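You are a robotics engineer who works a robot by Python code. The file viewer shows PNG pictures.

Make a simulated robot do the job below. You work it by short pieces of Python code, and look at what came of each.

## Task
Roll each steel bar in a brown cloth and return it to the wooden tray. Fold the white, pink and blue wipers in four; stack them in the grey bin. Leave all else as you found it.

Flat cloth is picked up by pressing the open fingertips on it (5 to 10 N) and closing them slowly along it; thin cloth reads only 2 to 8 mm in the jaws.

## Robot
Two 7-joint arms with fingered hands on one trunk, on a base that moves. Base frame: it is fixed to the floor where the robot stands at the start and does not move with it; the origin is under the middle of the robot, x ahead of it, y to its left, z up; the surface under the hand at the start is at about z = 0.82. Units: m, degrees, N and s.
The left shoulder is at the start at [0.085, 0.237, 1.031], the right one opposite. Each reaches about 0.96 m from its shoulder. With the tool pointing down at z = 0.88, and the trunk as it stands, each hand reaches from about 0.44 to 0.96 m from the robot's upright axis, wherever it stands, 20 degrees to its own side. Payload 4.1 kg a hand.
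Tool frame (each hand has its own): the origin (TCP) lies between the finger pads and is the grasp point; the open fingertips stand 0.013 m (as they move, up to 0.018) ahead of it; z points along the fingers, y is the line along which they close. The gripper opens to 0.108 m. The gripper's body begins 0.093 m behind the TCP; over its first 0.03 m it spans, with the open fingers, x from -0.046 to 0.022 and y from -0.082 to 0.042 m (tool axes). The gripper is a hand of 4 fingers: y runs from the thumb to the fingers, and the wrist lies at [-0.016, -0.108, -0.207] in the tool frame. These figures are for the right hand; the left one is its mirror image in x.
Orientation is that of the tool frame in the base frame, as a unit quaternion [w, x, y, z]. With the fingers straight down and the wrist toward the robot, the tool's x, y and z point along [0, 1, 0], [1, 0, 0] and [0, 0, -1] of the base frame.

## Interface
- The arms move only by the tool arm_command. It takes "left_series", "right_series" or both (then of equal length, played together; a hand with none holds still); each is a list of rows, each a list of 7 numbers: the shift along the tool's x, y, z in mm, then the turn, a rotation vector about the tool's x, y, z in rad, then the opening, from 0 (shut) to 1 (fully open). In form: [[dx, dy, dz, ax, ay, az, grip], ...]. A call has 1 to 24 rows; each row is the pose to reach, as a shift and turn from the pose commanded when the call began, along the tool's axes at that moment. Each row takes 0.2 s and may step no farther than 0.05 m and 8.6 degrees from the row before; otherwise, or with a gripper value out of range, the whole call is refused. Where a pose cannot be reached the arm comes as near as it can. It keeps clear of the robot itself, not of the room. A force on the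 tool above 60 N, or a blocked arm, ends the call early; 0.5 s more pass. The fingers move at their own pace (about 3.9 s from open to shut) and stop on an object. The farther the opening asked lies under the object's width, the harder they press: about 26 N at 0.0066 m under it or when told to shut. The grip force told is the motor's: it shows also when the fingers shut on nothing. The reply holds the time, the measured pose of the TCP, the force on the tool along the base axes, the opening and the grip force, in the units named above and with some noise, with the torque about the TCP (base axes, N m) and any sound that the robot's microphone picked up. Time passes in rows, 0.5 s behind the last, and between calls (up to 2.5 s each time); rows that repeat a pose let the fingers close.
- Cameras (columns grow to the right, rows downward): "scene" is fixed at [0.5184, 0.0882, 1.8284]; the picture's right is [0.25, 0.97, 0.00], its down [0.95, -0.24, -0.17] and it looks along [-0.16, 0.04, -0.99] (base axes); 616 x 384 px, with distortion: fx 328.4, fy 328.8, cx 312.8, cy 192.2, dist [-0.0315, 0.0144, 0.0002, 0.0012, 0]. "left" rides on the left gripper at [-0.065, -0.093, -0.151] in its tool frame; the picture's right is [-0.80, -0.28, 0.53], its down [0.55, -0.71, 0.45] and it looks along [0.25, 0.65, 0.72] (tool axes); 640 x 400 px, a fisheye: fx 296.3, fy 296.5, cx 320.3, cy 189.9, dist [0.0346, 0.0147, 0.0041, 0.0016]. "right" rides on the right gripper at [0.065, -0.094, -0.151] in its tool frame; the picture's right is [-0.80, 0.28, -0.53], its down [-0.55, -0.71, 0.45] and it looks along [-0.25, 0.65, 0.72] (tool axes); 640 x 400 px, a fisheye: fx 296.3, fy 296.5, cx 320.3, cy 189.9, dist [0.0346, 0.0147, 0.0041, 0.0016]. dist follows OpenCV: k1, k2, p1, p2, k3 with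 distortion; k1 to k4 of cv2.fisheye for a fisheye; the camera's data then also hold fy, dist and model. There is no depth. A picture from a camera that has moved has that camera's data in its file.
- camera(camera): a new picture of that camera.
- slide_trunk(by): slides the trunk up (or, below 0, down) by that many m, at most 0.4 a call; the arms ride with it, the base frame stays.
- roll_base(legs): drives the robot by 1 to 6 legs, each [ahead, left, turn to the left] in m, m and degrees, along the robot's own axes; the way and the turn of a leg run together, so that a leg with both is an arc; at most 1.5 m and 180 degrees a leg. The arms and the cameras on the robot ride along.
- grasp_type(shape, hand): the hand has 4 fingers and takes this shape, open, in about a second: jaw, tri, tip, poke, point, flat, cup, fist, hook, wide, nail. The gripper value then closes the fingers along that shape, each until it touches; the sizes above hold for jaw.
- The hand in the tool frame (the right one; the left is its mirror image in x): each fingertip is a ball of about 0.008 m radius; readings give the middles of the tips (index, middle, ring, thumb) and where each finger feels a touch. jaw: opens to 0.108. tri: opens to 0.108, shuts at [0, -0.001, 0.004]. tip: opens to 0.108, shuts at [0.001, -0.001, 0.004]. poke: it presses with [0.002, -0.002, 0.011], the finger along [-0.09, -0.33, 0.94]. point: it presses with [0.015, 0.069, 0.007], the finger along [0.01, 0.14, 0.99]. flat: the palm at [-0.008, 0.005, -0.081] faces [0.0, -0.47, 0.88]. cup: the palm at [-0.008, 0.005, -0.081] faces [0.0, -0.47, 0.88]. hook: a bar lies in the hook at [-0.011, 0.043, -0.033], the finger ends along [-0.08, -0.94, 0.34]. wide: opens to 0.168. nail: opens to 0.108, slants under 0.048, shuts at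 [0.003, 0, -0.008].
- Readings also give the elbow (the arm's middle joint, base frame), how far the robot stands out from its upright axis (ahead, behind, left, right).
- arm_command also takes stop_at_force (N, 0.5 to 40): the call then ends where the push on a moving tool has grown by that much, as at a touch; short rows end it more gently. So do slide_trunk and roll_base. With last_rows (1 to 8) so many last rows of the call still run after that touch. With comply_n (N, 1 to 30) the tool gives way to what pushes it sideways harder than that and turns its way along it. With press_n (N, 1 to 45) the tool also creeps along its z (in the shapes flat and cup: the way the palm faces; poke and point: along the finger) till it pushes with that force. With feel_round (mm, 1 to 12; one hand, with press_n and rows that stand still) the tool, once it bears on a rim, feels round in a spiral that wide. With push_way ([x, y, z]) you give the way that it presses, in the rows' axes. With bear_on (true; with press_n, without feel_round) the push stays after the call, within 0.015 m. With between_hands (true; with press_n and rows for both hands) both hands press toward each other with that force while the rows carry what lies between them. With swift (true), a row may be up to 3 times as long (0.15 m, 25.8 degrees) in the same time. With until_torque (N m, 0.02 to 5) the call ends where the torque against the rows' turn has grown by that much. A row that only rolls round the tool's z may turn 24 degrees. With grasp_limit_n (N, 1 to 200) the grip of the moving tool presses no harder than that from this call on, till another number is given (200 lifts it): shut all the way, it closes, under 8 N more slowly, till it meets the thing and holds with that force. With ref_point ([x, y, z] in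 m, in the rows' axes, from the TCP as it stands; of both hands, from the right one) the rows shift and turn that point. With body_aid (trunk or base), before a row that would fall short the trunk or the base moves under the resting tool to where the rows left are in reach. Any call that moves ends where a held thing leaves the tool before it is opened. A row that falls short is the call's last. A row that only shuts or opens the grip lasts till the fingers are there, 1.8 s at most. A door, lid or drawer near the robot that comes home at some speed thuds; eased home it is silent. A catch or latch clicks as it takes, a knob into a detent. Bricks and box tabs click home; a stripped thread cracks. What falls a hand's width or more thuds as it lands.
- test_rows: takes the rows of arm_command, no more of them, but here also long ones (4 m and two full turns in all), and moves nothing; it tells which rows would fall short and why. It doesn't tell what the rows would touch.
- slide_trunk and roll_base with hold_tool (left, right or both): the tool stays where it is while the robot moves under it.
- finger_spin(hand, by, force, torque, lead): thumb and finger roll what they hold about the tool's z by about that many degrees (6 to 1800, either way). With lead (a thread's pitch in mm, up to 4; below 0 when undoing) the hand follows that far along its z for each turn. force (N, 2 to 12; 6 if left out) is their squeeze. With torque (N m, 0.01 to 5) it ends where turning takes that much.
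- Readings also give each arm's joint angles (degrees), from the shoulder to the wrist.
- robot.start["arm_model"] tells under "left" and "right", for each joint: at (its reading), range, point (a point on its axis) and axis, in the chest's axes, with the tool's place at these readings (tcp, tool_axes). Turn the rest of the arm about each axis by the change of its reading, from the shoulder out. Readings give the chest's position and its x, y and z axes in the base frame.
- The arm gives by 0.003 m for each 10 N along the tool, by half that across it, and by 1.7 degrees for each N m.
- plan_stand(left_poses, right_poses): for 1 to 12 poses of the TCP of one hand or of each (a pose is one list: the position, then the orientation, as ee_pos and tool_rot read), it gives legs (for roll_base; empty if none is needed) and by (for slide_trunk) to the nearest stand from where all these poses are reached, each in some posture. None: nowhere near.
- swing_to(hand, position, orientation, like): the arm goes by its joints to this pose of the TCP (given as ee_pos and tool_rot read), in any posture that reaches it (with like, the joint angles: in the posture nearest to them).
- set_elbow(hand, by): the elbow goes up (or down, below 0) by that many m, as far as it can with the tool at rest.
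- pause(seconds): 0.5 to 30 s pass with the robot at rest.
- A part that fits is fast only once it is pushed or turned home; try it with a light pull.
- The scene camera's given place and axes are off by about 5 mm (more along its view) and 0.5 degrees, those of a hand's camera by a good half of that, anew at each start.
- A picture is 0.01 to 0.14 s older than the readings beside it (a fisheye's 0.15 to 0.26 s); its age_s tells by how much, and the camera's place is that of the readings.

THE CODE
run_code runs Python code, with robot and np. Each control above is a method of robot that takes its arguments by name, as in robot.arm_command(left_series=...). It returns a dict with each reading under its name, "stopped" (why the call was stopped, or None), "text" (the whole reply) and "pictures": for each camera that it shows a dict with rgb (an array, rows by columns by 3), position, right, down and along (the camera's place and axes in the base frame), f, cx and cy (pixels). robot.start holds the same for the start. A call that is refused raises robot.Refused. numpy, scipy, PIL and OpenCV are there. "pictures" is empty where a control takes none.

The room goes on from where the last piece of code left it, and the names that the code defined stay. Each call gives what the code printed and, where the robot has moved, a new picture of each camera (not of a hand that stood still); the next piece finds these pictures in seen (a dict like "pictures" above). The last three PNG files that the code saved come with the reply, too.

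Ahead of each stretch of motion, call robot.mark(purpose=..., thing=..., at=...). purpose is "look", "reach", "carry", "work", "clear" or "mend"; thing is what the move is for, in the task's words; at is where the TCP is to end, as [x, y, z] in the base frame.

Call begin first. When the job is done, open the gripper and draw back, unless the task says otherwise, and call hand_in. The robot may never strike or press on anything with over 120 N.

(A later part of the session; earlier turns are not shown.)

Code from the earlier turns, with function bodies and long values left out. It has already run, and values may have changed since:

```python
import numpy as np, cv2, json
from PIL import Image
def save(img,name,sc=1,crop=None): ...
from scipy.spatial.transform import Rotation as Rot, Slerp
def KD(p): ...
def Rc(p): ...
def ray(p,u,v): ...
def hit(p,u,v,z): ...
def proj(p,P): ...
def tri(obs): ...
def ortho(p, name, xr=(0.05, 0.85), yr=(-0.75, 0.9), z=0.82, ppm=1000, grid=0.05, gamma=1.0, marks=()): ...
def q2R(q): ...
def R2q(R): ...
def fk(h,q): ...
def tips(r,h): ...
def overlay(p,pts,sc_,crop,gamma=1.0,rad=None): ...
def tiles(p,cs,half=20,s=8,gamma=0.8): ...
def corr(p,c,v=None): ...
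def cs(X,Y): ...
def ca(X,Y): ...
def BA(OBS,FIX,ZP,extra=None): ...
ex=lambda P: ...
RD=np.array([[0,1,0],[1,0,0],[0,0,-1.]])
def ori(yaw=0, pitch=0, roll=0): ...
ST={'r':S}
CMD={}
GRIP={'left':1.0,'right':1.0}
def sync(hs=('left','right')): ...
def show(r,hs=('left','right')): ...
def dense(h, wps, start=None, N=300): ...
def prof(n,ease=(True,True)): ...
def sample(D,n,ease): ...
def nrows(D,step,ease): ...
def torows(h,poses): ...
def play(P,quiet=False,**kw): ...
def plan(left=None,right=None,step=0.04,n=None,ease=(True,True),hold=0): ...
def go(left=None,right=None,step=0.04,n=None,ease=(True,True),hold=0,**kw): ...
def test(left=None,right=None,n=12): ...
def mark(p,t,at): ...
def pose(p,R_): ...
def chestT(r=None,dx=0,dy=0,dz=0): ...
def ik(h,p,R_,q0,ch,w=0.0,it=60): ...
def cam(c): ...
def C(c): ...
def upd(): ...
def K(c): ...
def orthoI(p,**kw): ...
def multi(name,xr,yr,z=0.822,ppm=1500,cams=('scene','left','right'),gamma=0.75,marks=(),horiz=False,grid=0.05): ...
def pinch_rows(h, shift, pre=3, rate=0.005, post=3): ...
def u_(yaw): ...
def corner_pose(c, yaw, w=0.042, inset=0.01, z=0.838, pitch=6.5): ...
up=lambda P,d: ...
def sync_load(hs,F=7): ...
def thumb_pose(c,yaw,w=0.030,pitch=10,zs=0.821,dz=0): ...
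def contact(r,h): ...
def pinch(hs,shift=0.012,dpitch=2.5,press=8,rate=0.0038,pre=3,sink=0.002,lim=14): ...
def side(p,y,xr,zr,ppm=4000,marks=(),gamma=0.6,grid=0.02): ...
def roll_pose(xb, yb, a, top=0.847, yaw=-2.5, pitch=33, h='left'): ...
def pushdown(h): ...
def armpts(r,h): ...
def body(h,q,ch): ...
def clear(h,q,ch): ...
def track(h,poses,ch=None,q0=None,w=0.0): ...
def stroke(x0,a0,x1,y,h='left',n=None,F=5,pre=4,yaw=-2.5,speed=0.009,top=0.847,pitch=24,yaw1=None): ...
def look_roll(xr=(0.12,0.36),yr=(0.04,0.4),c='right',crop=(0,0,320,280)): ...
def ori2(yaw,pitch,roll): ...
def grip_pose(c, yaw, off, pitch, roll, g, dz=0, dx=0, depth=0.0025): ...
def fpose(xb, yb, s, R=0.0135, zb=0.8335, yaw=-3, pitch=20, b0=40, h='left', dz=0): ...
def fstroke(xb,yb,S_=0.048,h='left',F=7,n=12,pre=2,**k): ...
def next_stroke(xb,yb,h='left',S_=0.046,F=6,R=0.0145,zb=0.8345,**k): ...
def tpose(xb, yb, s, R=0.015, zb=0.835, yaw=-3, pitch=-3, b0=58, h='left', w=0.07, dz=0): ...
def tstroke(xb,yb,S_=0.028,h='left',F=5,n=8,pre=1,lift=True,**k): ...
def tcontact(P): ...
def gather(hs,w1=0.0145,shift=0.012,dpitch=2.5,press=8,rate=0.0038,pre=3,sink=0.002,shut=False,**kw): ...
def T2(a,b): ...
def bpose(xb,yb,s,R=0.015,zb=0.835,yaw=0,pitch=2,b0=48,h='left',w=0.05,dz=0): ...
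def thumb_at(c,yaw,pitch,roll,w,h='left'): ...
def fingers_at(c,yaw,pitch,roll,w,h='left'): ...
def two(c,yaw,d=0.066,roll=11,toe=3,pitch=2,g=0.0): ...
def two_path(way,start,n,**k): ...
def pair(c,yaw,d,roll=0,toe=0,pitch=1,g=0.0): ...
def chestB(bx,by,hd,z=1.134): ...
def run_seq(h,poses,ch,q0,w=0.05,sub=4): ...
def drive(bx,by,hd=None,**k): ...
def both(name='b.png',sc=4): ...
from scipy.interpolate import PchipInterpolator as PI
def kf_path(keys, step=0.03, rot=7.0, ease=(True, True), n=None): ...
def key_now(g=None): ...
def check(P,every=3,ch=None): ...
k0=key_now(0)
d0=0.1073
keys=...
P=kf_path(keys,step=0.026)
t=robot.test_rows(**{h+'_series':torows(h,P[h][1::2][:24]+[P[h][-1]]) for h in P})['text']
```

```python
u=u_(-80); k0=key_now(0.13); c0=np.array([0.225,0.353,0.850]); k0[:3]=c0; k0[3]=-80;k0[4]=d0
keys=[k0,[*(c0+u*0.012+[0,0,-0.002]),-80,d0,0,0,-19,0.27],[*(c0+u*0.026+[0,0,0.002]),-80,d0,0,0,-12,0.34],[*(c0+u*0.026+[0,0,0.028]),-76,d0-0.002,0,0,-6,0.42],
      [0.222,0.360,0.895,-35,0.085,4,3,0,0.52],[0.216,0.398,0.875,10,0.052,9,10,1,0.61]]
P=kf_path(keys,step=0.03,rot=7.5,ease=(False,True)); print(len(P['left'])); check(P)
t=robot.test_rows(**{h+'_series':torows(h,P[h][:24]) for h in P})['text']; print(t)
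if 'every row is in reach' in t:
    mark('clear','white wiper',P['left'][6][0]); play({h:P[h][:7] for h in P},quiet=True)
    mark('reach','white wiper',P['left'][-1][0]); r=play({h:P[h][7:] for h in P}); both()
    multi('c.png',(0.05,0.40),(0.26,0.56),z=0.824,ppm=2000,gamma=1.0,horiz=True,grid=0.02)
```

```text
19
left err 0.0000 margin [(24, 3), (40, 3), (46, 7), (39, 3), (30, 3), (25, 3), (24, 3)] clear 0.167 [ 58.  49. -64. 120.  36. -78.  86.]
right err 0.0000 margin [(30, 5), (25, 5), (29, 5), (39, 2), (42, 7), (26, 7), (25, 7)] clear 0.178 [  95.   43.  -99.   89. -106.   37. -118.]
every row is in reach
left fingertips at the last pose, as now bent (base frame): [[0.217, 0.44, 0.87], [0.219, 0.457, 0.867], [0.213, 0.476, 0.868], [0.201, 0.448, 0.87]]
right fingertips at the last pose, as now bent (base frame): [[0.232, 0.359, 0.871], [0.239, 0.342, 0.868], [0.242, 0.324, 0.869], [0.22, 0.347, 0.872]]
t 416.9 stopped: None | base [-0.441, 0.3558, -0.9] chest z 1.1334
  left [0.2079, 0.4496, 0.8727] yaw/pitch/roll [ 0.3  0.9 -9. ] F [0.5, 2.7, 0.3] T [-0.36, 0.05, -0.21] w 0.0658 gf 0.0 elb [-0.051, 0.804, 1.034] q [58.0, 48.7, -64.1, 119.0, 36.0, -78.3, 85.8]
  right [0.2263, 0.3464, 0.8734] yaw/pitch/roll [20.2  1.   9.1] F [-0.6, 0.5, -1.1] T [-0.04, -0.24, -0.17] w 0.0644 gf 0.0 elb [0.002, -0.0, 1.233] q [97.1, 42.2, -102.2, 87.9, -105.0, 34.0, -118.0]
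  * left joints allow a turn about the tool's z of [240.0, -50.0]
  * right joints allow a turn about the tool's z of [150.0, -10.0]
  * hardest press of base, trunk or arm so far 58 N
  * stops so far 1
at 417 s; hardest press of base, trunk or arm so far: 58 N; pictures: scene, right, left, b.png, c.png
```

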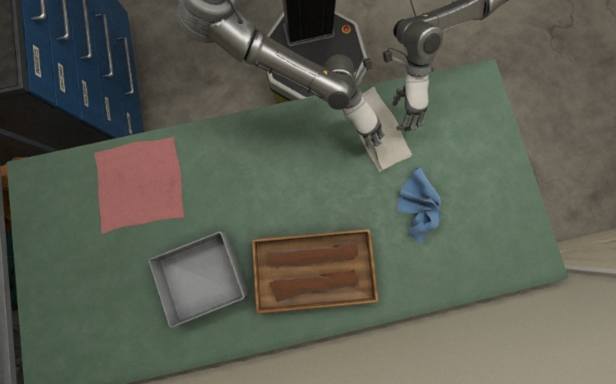

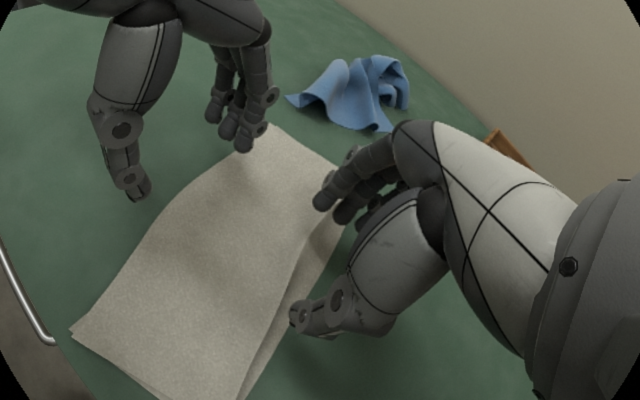

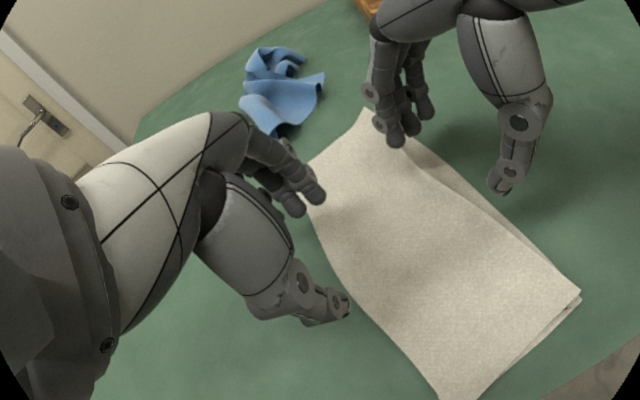

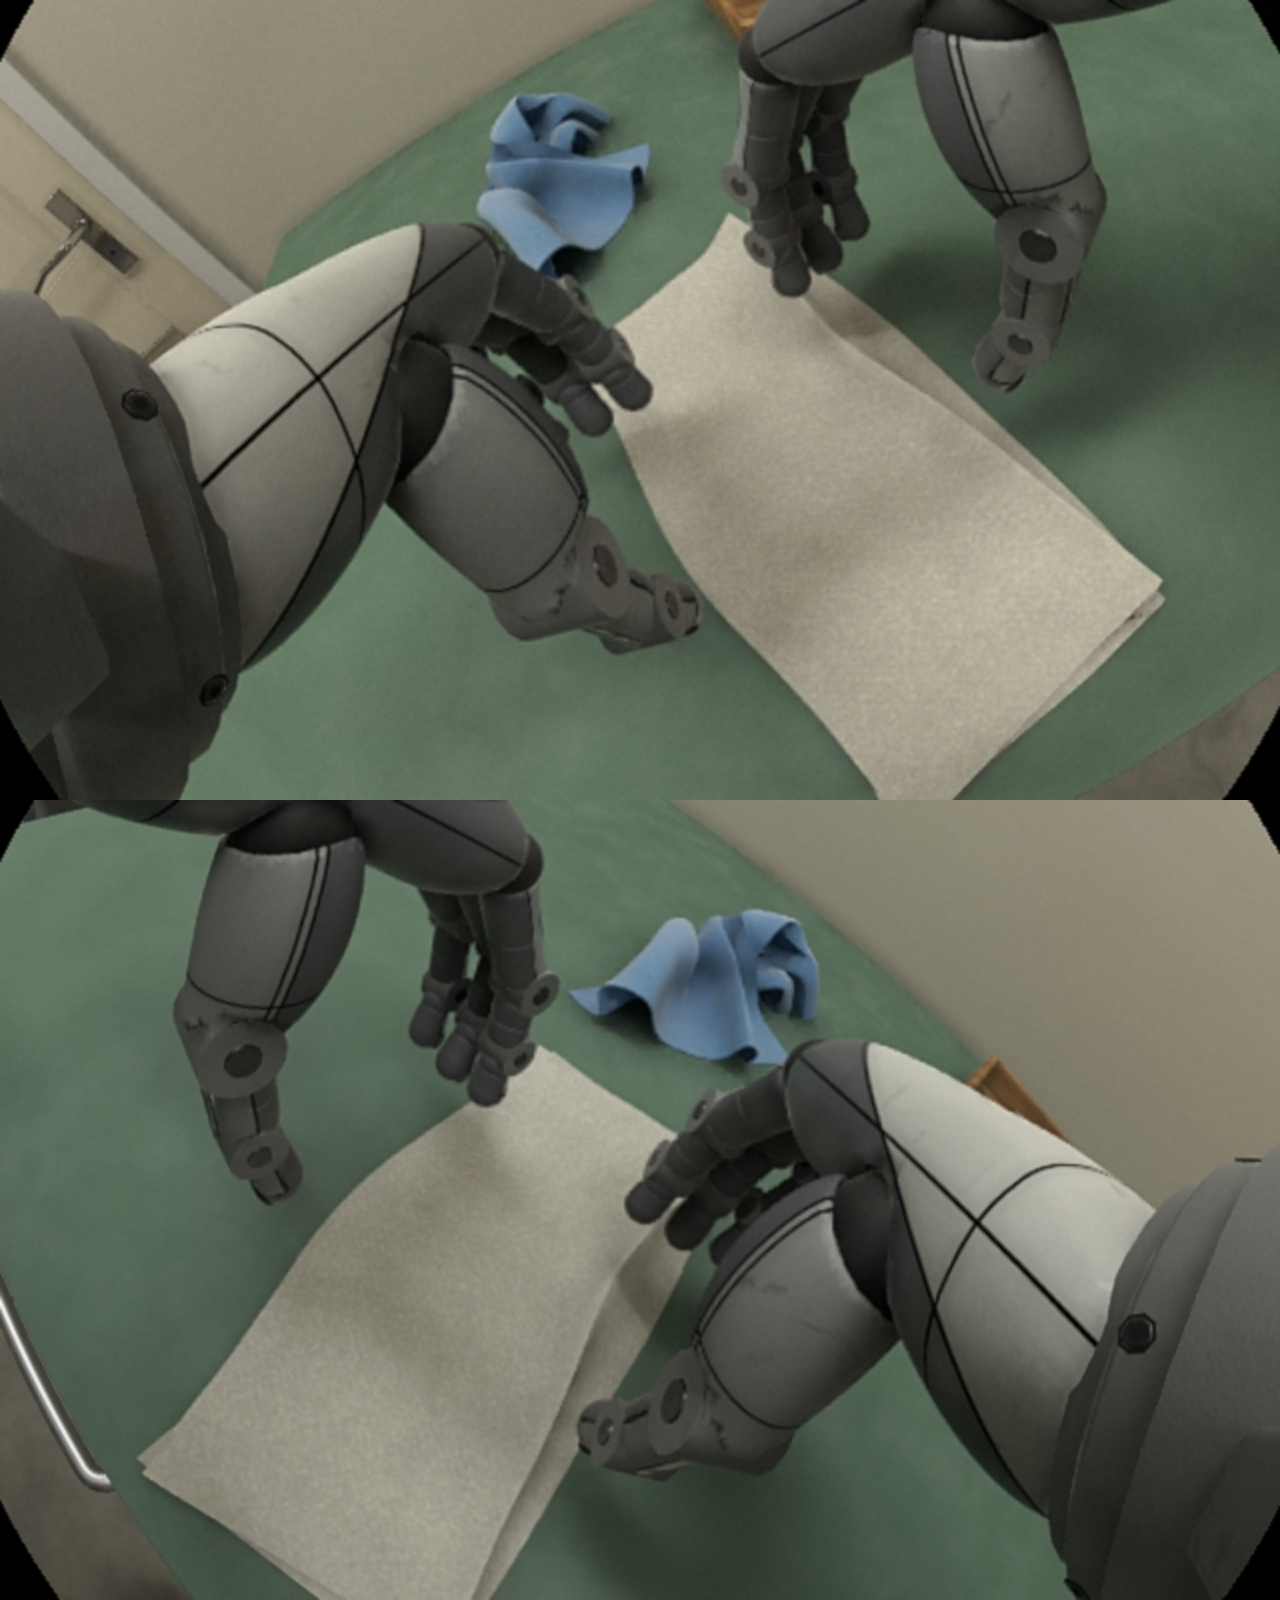

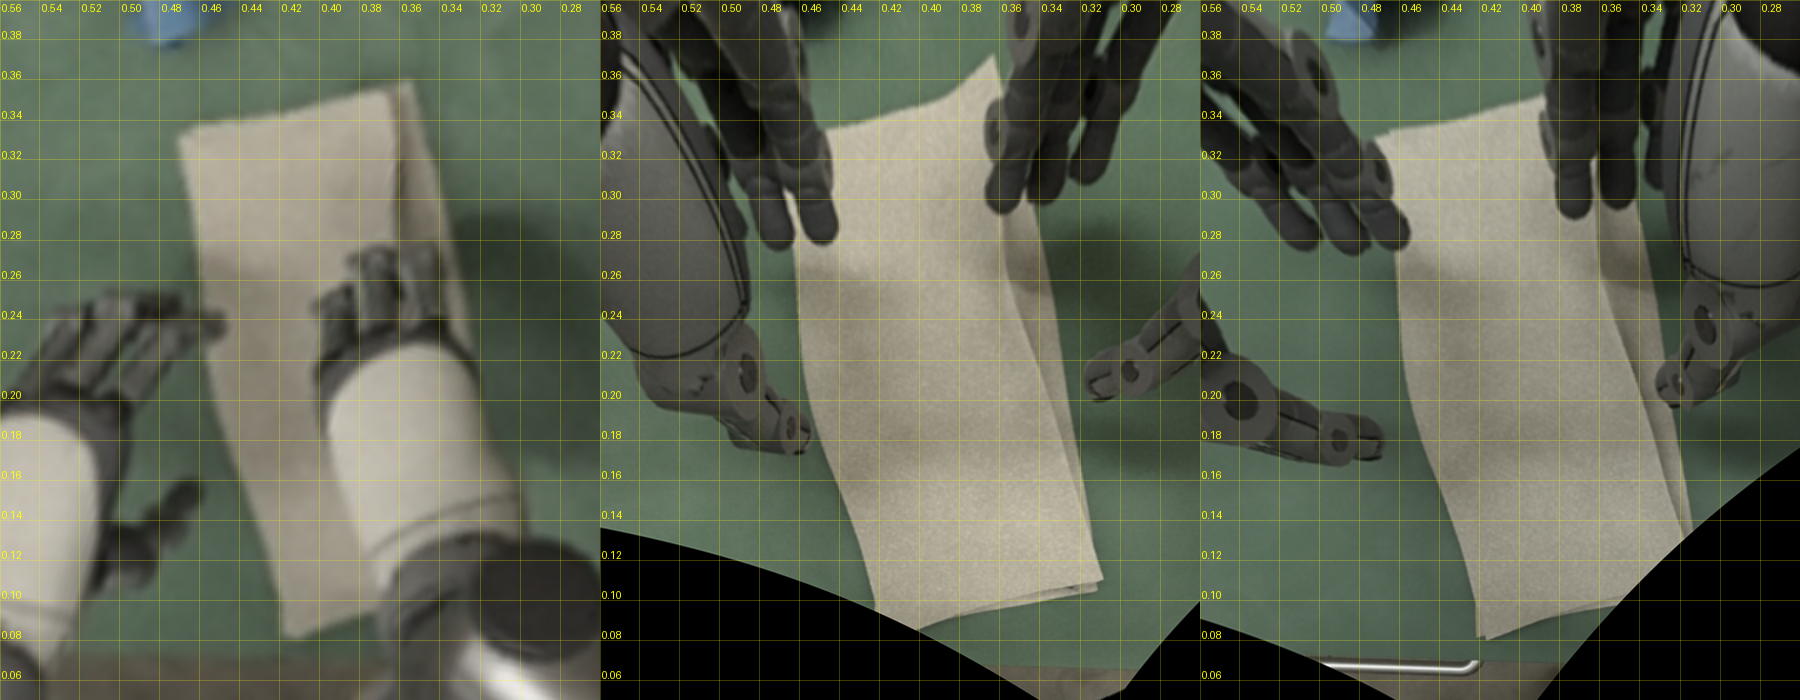

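```python
for d,ro,to in[(0.044,9,5),(0.044,12,5),(0.040,12,5),(0.040,10,10),(0.036,12,8),(0.044,7,3)]:
    l,rr=pair([0.219,0.393,0.85],10.5,d,ro,to,1,0.55)
    t=robot.test_rows(left_series=torows('left',[l]),right_series=torows('right',[rr]))['text']
    cl=l[0]+l[1]@np.array([-0.065,-0.093,-0.151]); cr=rr[0]+rr[1]@np.array([0.065,-0.094,-0.151])
    print(d,ro,to,'cam gap %.3f'%((cl-cr)@u_(100.5)),t.split('\n')[0][:200])
```

```text
0.044 9 5 cam gap 0.023 every row is in reach
0.044 12 5 cam gap 0.040 every row is in reach
0.04 12 5 cam gap 0.032 every row is in reach
0.04 10 10 cam gap 0.038 every row is in reach
0.036 12 8 cam gap 0.034 every row is in reach
0.044 7 3 cam gap 0.006 every row is in reach
at 417 s; hardest press of base, trunk or arm so far: 58 N; pictures: scene
```

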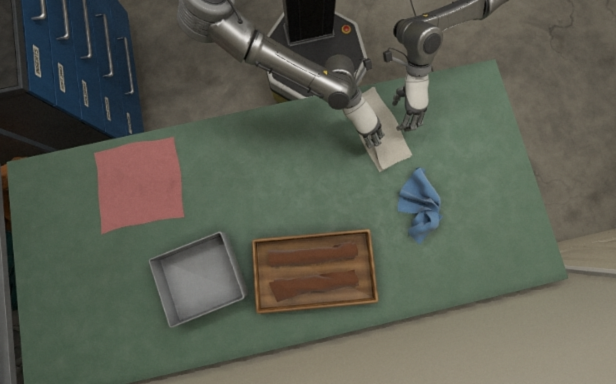

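```python
c2=np.array([0.2178,0.392,0.838])
gl,gr=pair(c2,10.3,0.042,12,5,1.6,0.062/0.108)
mark('reach','white wiper',gl[0])
r=go(left=[up(gl,0.018),gl],right=[up(gr,0.018),gr],n=5,quiet=True); print(r['stopped'],r['left_contact_force'],r['right_contact_force'])
mark('work','white wiper',gl[0])
r=gather(['left','right'],w1=0.020,shift=-0.004,dpitch=2.0,press=9,pre=3,sink=0.001)
both()
multi('c.png',(0.05,0.40),(0.26,0.56),z=0.824,ppm=2000,gamma=1.0,horiz=True,grid=0.02)
```

```text
None [-0.6, 1.9, 2.4] [-1.0, 1.6, 2.5]
t 422.7 stopped: None | base [-0.4409, 0.3558, -0.9] chest z 1.1336
  left [0.2086, 0.4323, 0.834] yaw/pitch/roll [  4.8   4.  -11.6] F [4.0, 4.2, 9.7] T [-0.16, -0.31, -0.32] w 0.0169 gf 3.0 elb [-0.058, 0.787, 0.991] q [53.0, 44.0, -65.9, 116.5, 24.7, -78.3, 92.5]
  right [0.2234, 0.3505, 0.8339] yaw/pitch/roll [16.   3.8 11.8] F [2.5, 1.0, 9.4] T [-0.05, -0.15, 0.09] w 0.0179 gf 4.2 elb [0.007, 0.001, 1.201] q [92.3, 40.7, -100.2, 90.2, -121.3, 35.2, -100.5]
  * left_touch [None, None, [0.0311, 0.0154, 0.0092], None]
  * right_touch [None, None, [-0.03, 0.0123, 0.0087], None]
  * left joints allow a turn about the tool's z of [70.0, -40.0]
  * right joints allow a turn about the tool's z of [170.0, -10.0]
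  * hardest press of base, trunk or arm so far 58 N
  * stops so far 1
left [[-0.0085, 0.0125, 0.0028], [0.0093, 0.0153, 0.0022], [0.027, 0.0152, 0.001], [-0.0018, -0.0063, -0.0006]] tips z [0.8338 0.831  0.8286 0.8345]
right [[0.0075, 0.0129, 0.0035], [-0.009, 0.0158, 0.0031], [-0.0277, 0.0138, -0.0005], [0.0022, -0.0051, -0.0002]] tips z [0.8328 0.8301 0.8296 0.8342]
at 423 s; hardest press of base, trunk or arm so far: 58 N; pictures: scene, right, left, b.png, c.png
```

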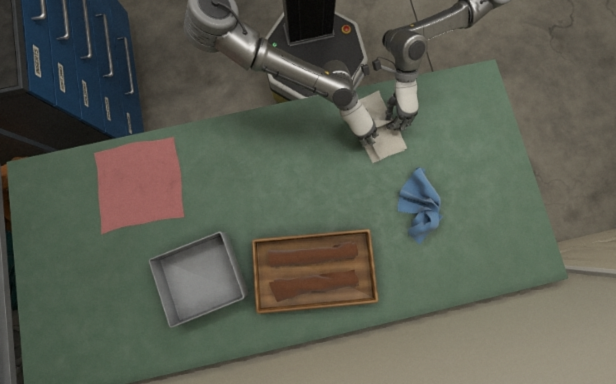

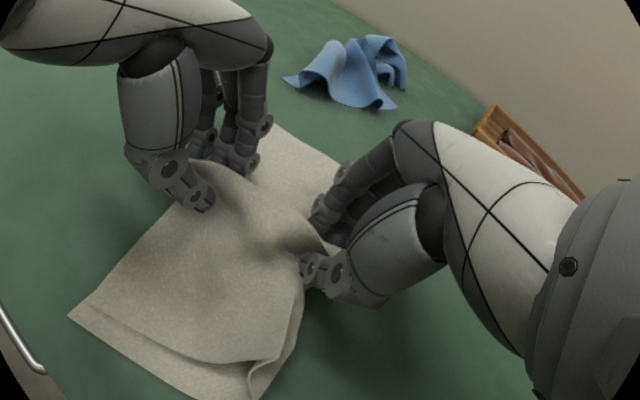

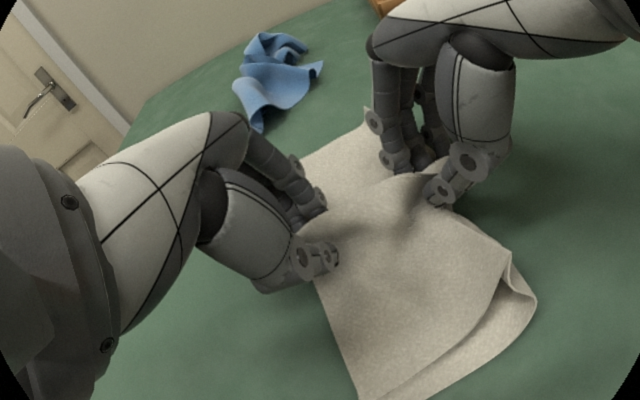

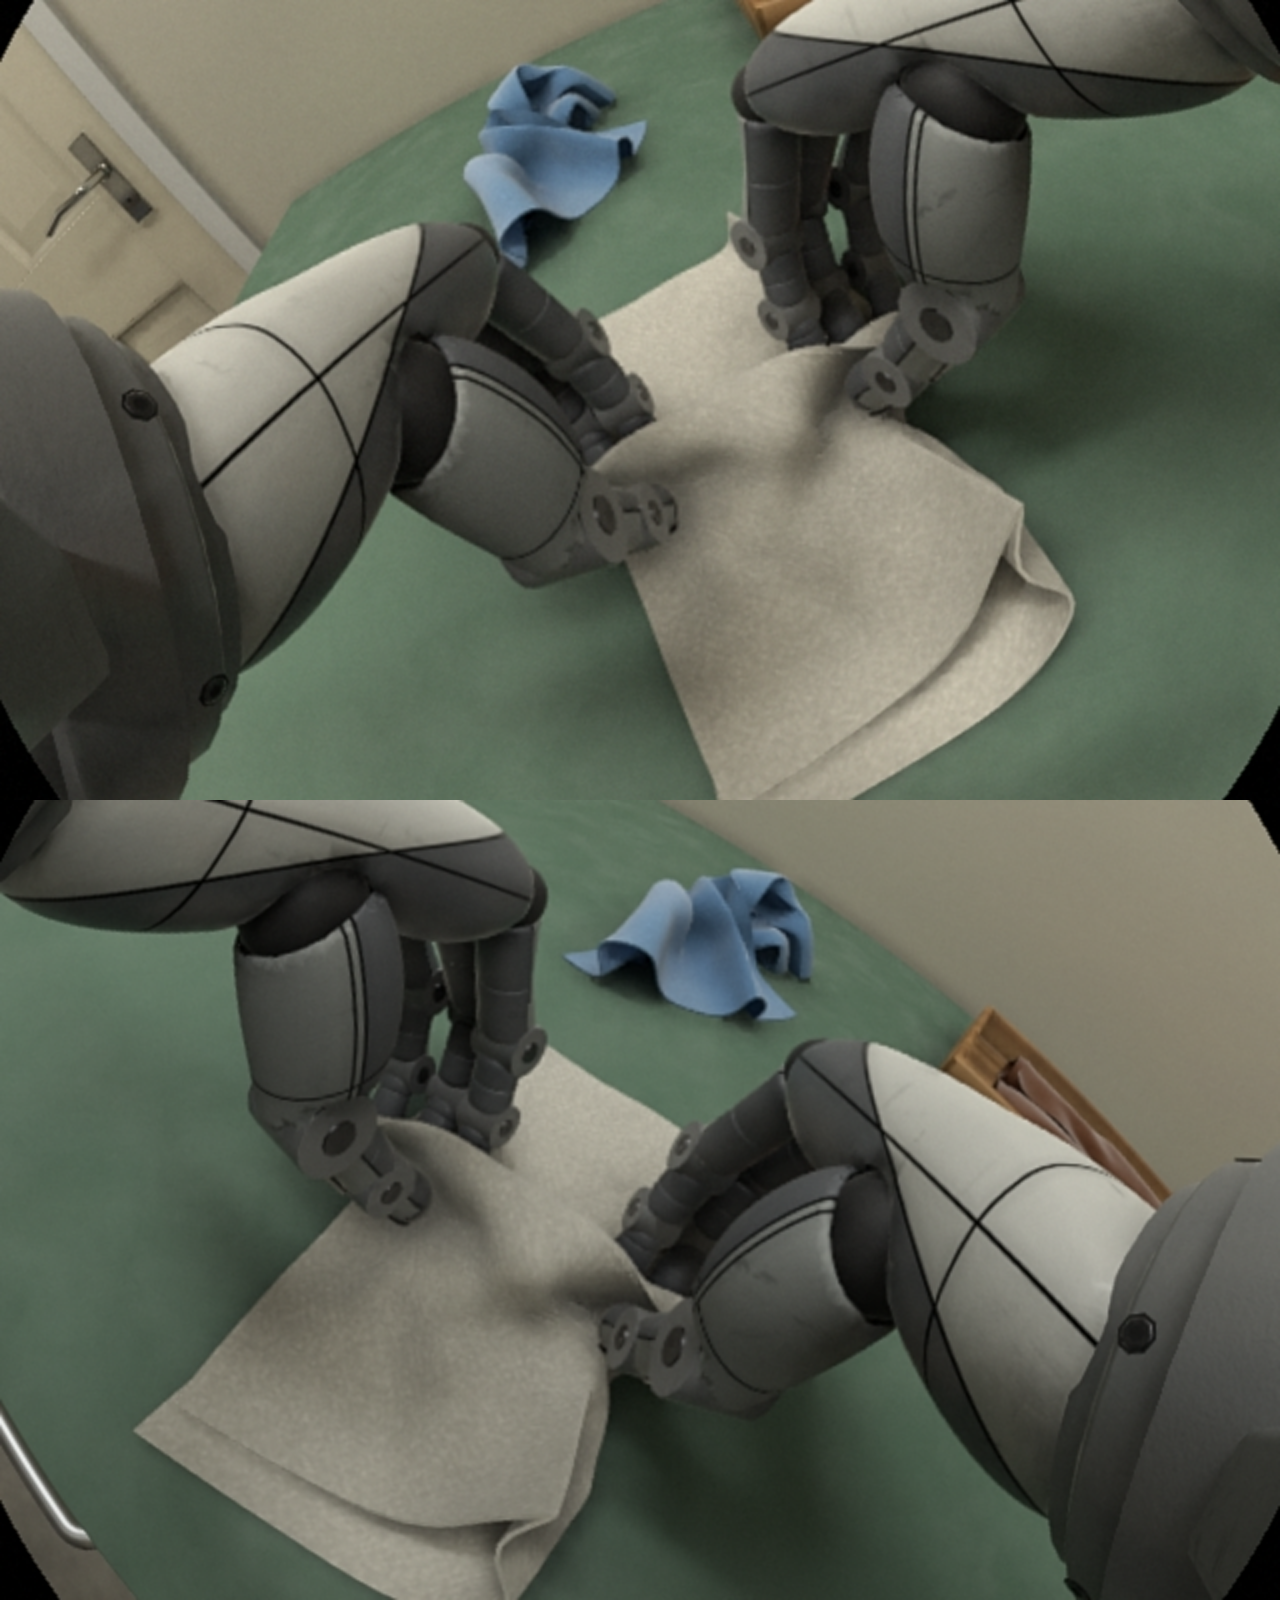

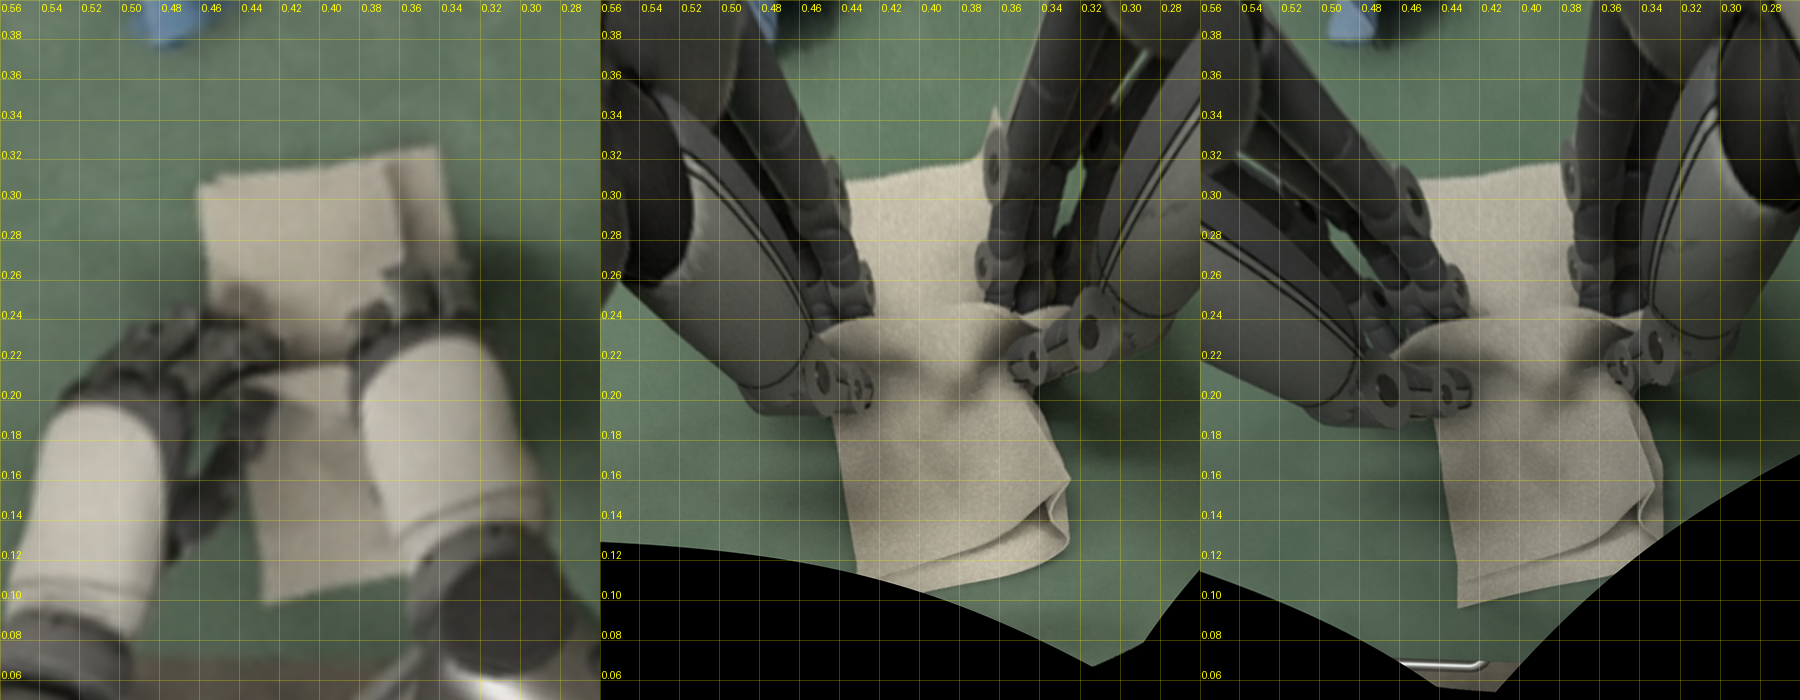

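```python
r=gather(['left','right'],w1=0.0145,shift=0.0,dpitch=1.0,press=7,pre=0,sink=0.0,shut=True)
if not r['stopped'] and min(r['left_gripper_width'],r['right_gripper_width'])>0.004:
    k0=key_now(0); print(np.round(k0,4))
    keys=[k0,[k0[0],k0[1],0.88,10,k0[4],12,5,3,0],[k0[0]+0.004,k0[1]-0.004,0.965,9,k0[4]+0.001,12,5,0,0]]
    mark('work','white wiper',pair(keys[-1][:3],*keys[-1][3:])[0][0])
    r=play(kf_path(keys,step=0.02))
both()
```

```text
t 425.2 stopped: None | base [-0.4409, 0.3558, -0.9] chest z 1.1334
  left [0.2068, 0.4325, 0.8364] yaw/pitch/roll [  4.8   4.2 -12. ] F [1.4, 3.0, 6.9] T [-0.58, 0.27, -0.43] w 0.0 gf 14.3 elb [-0.06, 0.789, 0.991] q [52.7, 44.3, -65.6, 117.2, 24.5, -78.3, 92.8]
  right [0.2226, 0.35, 0.8343] yaw/pitch/roll [16.3  4.7 11.7] F [1.7, 0.4, 7.0] T [0.22, 0.19, -0.05] w 0.0115 gf 13.8 elb [0.007, -0.002, 1.199] q [91.9, 41.1, -99.6, 91.3, -123.7, 35.6, -98.9]
  * left_mean force [2.28, 2.95, 8.2]
  * right_mean force [1.63, 0.67, 7.78]
  * left joints allow a turn about the tool's z of [70.0, -40.0]
  * right joints allow a turn about the tool's z of [180.0, -20.0]
  * hardest press of base, trunk or arm so far 58 N
  * stops so far 1
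left [[-0.0124, 0.0039, 0.0045], [0.0077, 0.0067, 0.0056], [0.027, 0.0003, 0.0008], [-0.0012, -0.0101, 0.0041]] tips z [0.8349 0.8298 0.83   0.8319]
right [[0.0087, 0.0121, 0.0029], [-0.0105, 0.0126, 0.0028], [-0.0272, 0.0102, 0.0001], [0.002, -0.0048, 0.0011]] tips z [0.8342 0.8305 0.8295 0.8332]
at 425 s; hardest press of base, trunk or arm so far: 58 N; pictures: scene, right, left, b.png
```

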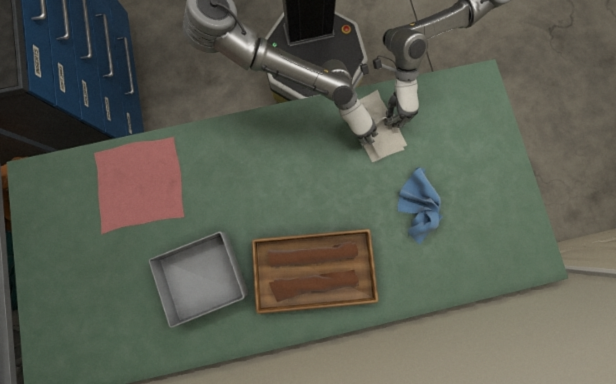

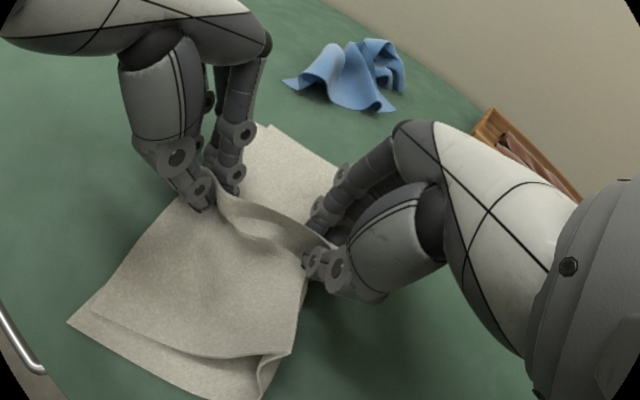

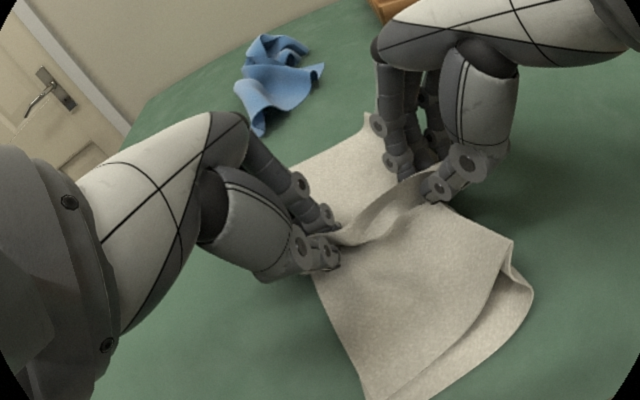

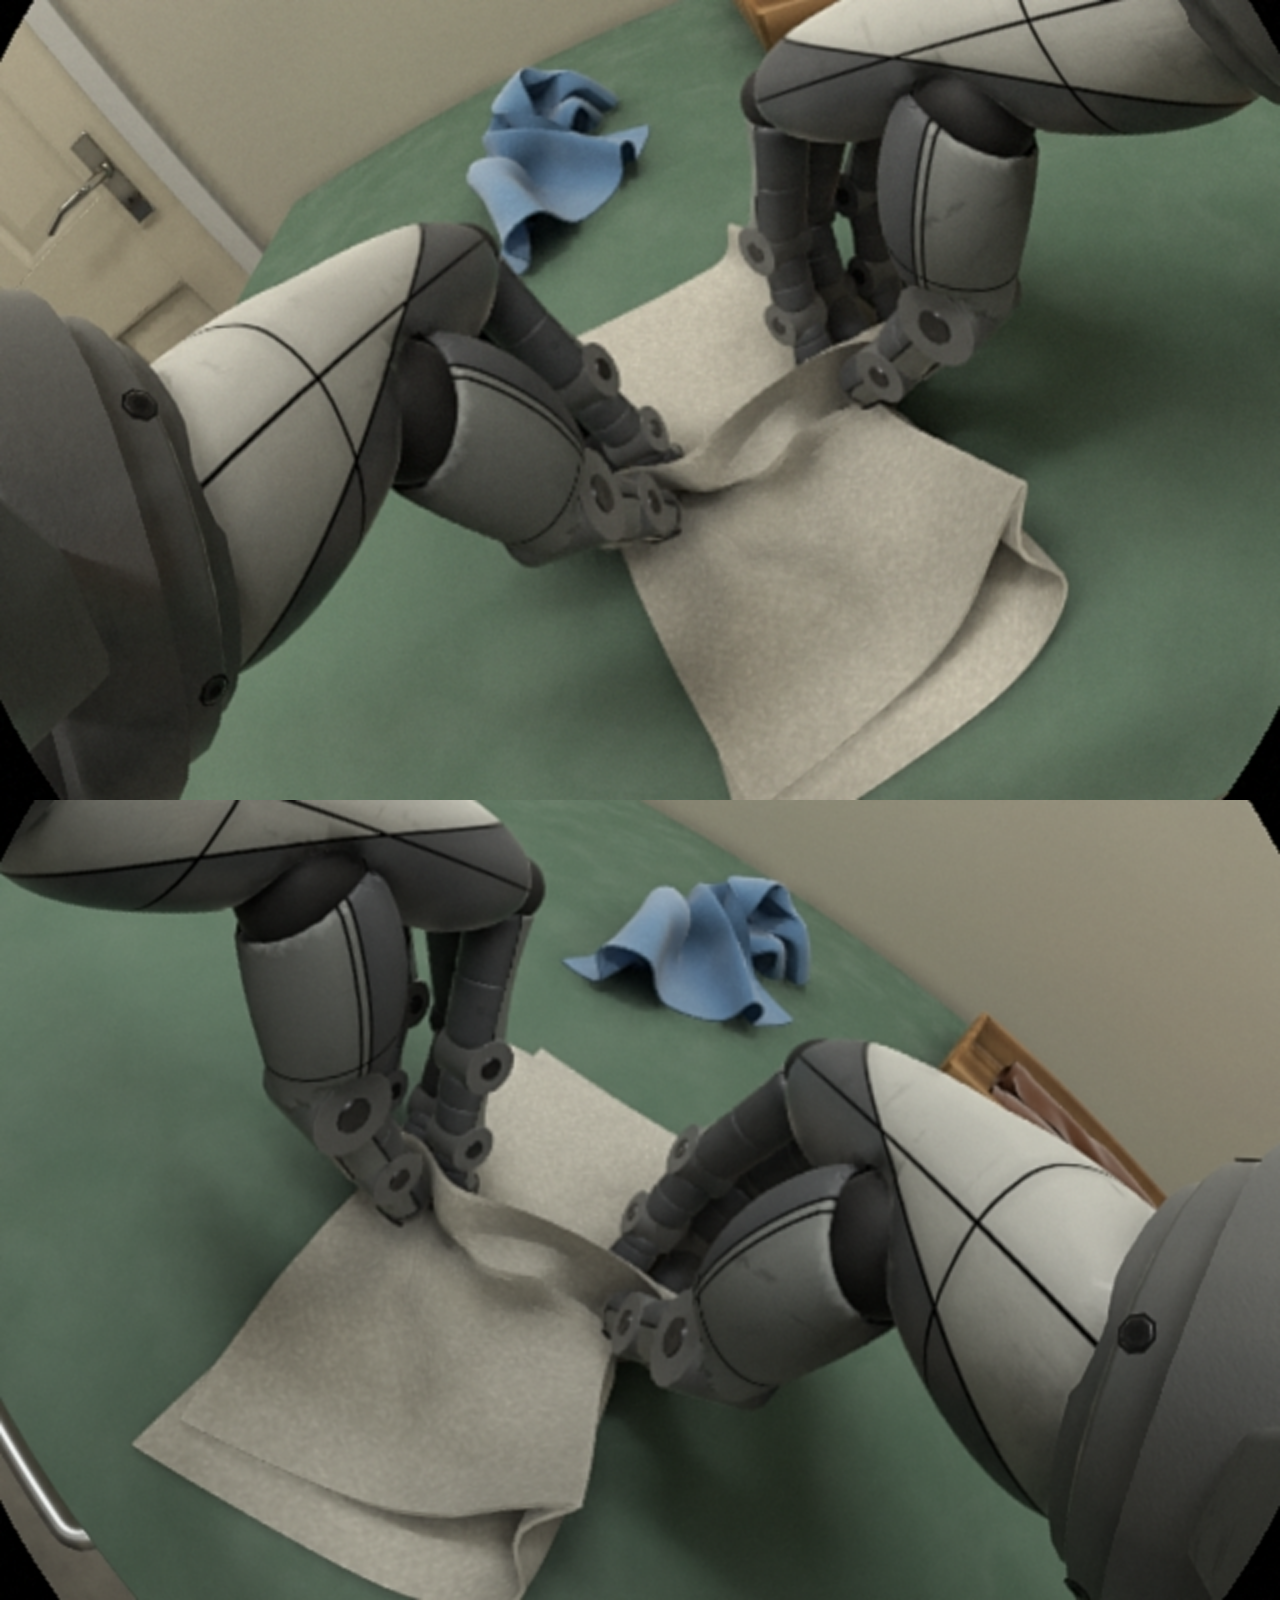

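```python
k0=key_now(0); print(np.round(k0,4))
keys=[k0,[k0[0],k0[1],0.88,10,k0[4],12,5,3,0],[k0[0]+0.004,k0[1]-0.004,0.965,9,k0[4]+0.001,12,5,0,0]]
mark('work','white wiper',pair(keys[-1][:3],*keys[-1][3:])[0][0])
r=play(kf_path(keys,step=0.02)); print(r['left_fingertips'],r['right_fingertips'])
both()
Image.fromarray(overlay(K('scene'),[],6,(310,40,470,180),1.0)).save('a.png')
```

```text
[ 0.2147  0.3912  0.8336 10.8417  0.042  11.8796  5.7436  4.4746  0.    ]
t 427.5 stopped: None | base [-0.441, 0.3558, -0.9] chest z 1.1339
  left [0.2127, 0.43, 0.9636] yaw/pitch/roll [  4.    0.4 -12.2] F [1.7, 2.0, -0.7] T [-0.46, 0.07, -0.4] w 0.0 gf 14.2 elb [-0.029, 0.786, 1.069] q [64.4, 47.3, -56.3, 120.4, 45.3, -87.0, 88.4]
  right [0.225, 0.3444, 0.9624] yaw/pitch/roll [14.  -0.3 12.1] F [-0.9, 1.0, -1.2] T [0.04, -0.18, 0.1] w 0.0086 gf 13.6 elb [-0.016, -0.018, 1.272] q [101.9, 47.0, -97.2, 89.8, -96.3, 41.7, -118.6]
  * left joints allow a turn about the tool's z of [240.0, -40.0]
  * right joints allow a turn about the tool's z of [150.0, -30.0]
  * hardest press of base, trunk or arm so far 58 N
  * stops so far 1
[[-0.0124, 0.0039, 0.0045], [0.0077, 0.0067, 0.0056], [0.027, 0.0003, 0.0008], [-0.0012, -0.0101, 0.0041]] [[0.0087, 0.0118, 0.0039], [-0.0101, 0.0122, 0.004], [-0.0267, 0.0076, -0.0003], [0.0017, -0.0038, 0.001]]
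at 428 s; hardest press of base, trunk or arm so far: 58 N; pictures: scene, right, left, b.png, a.png
```

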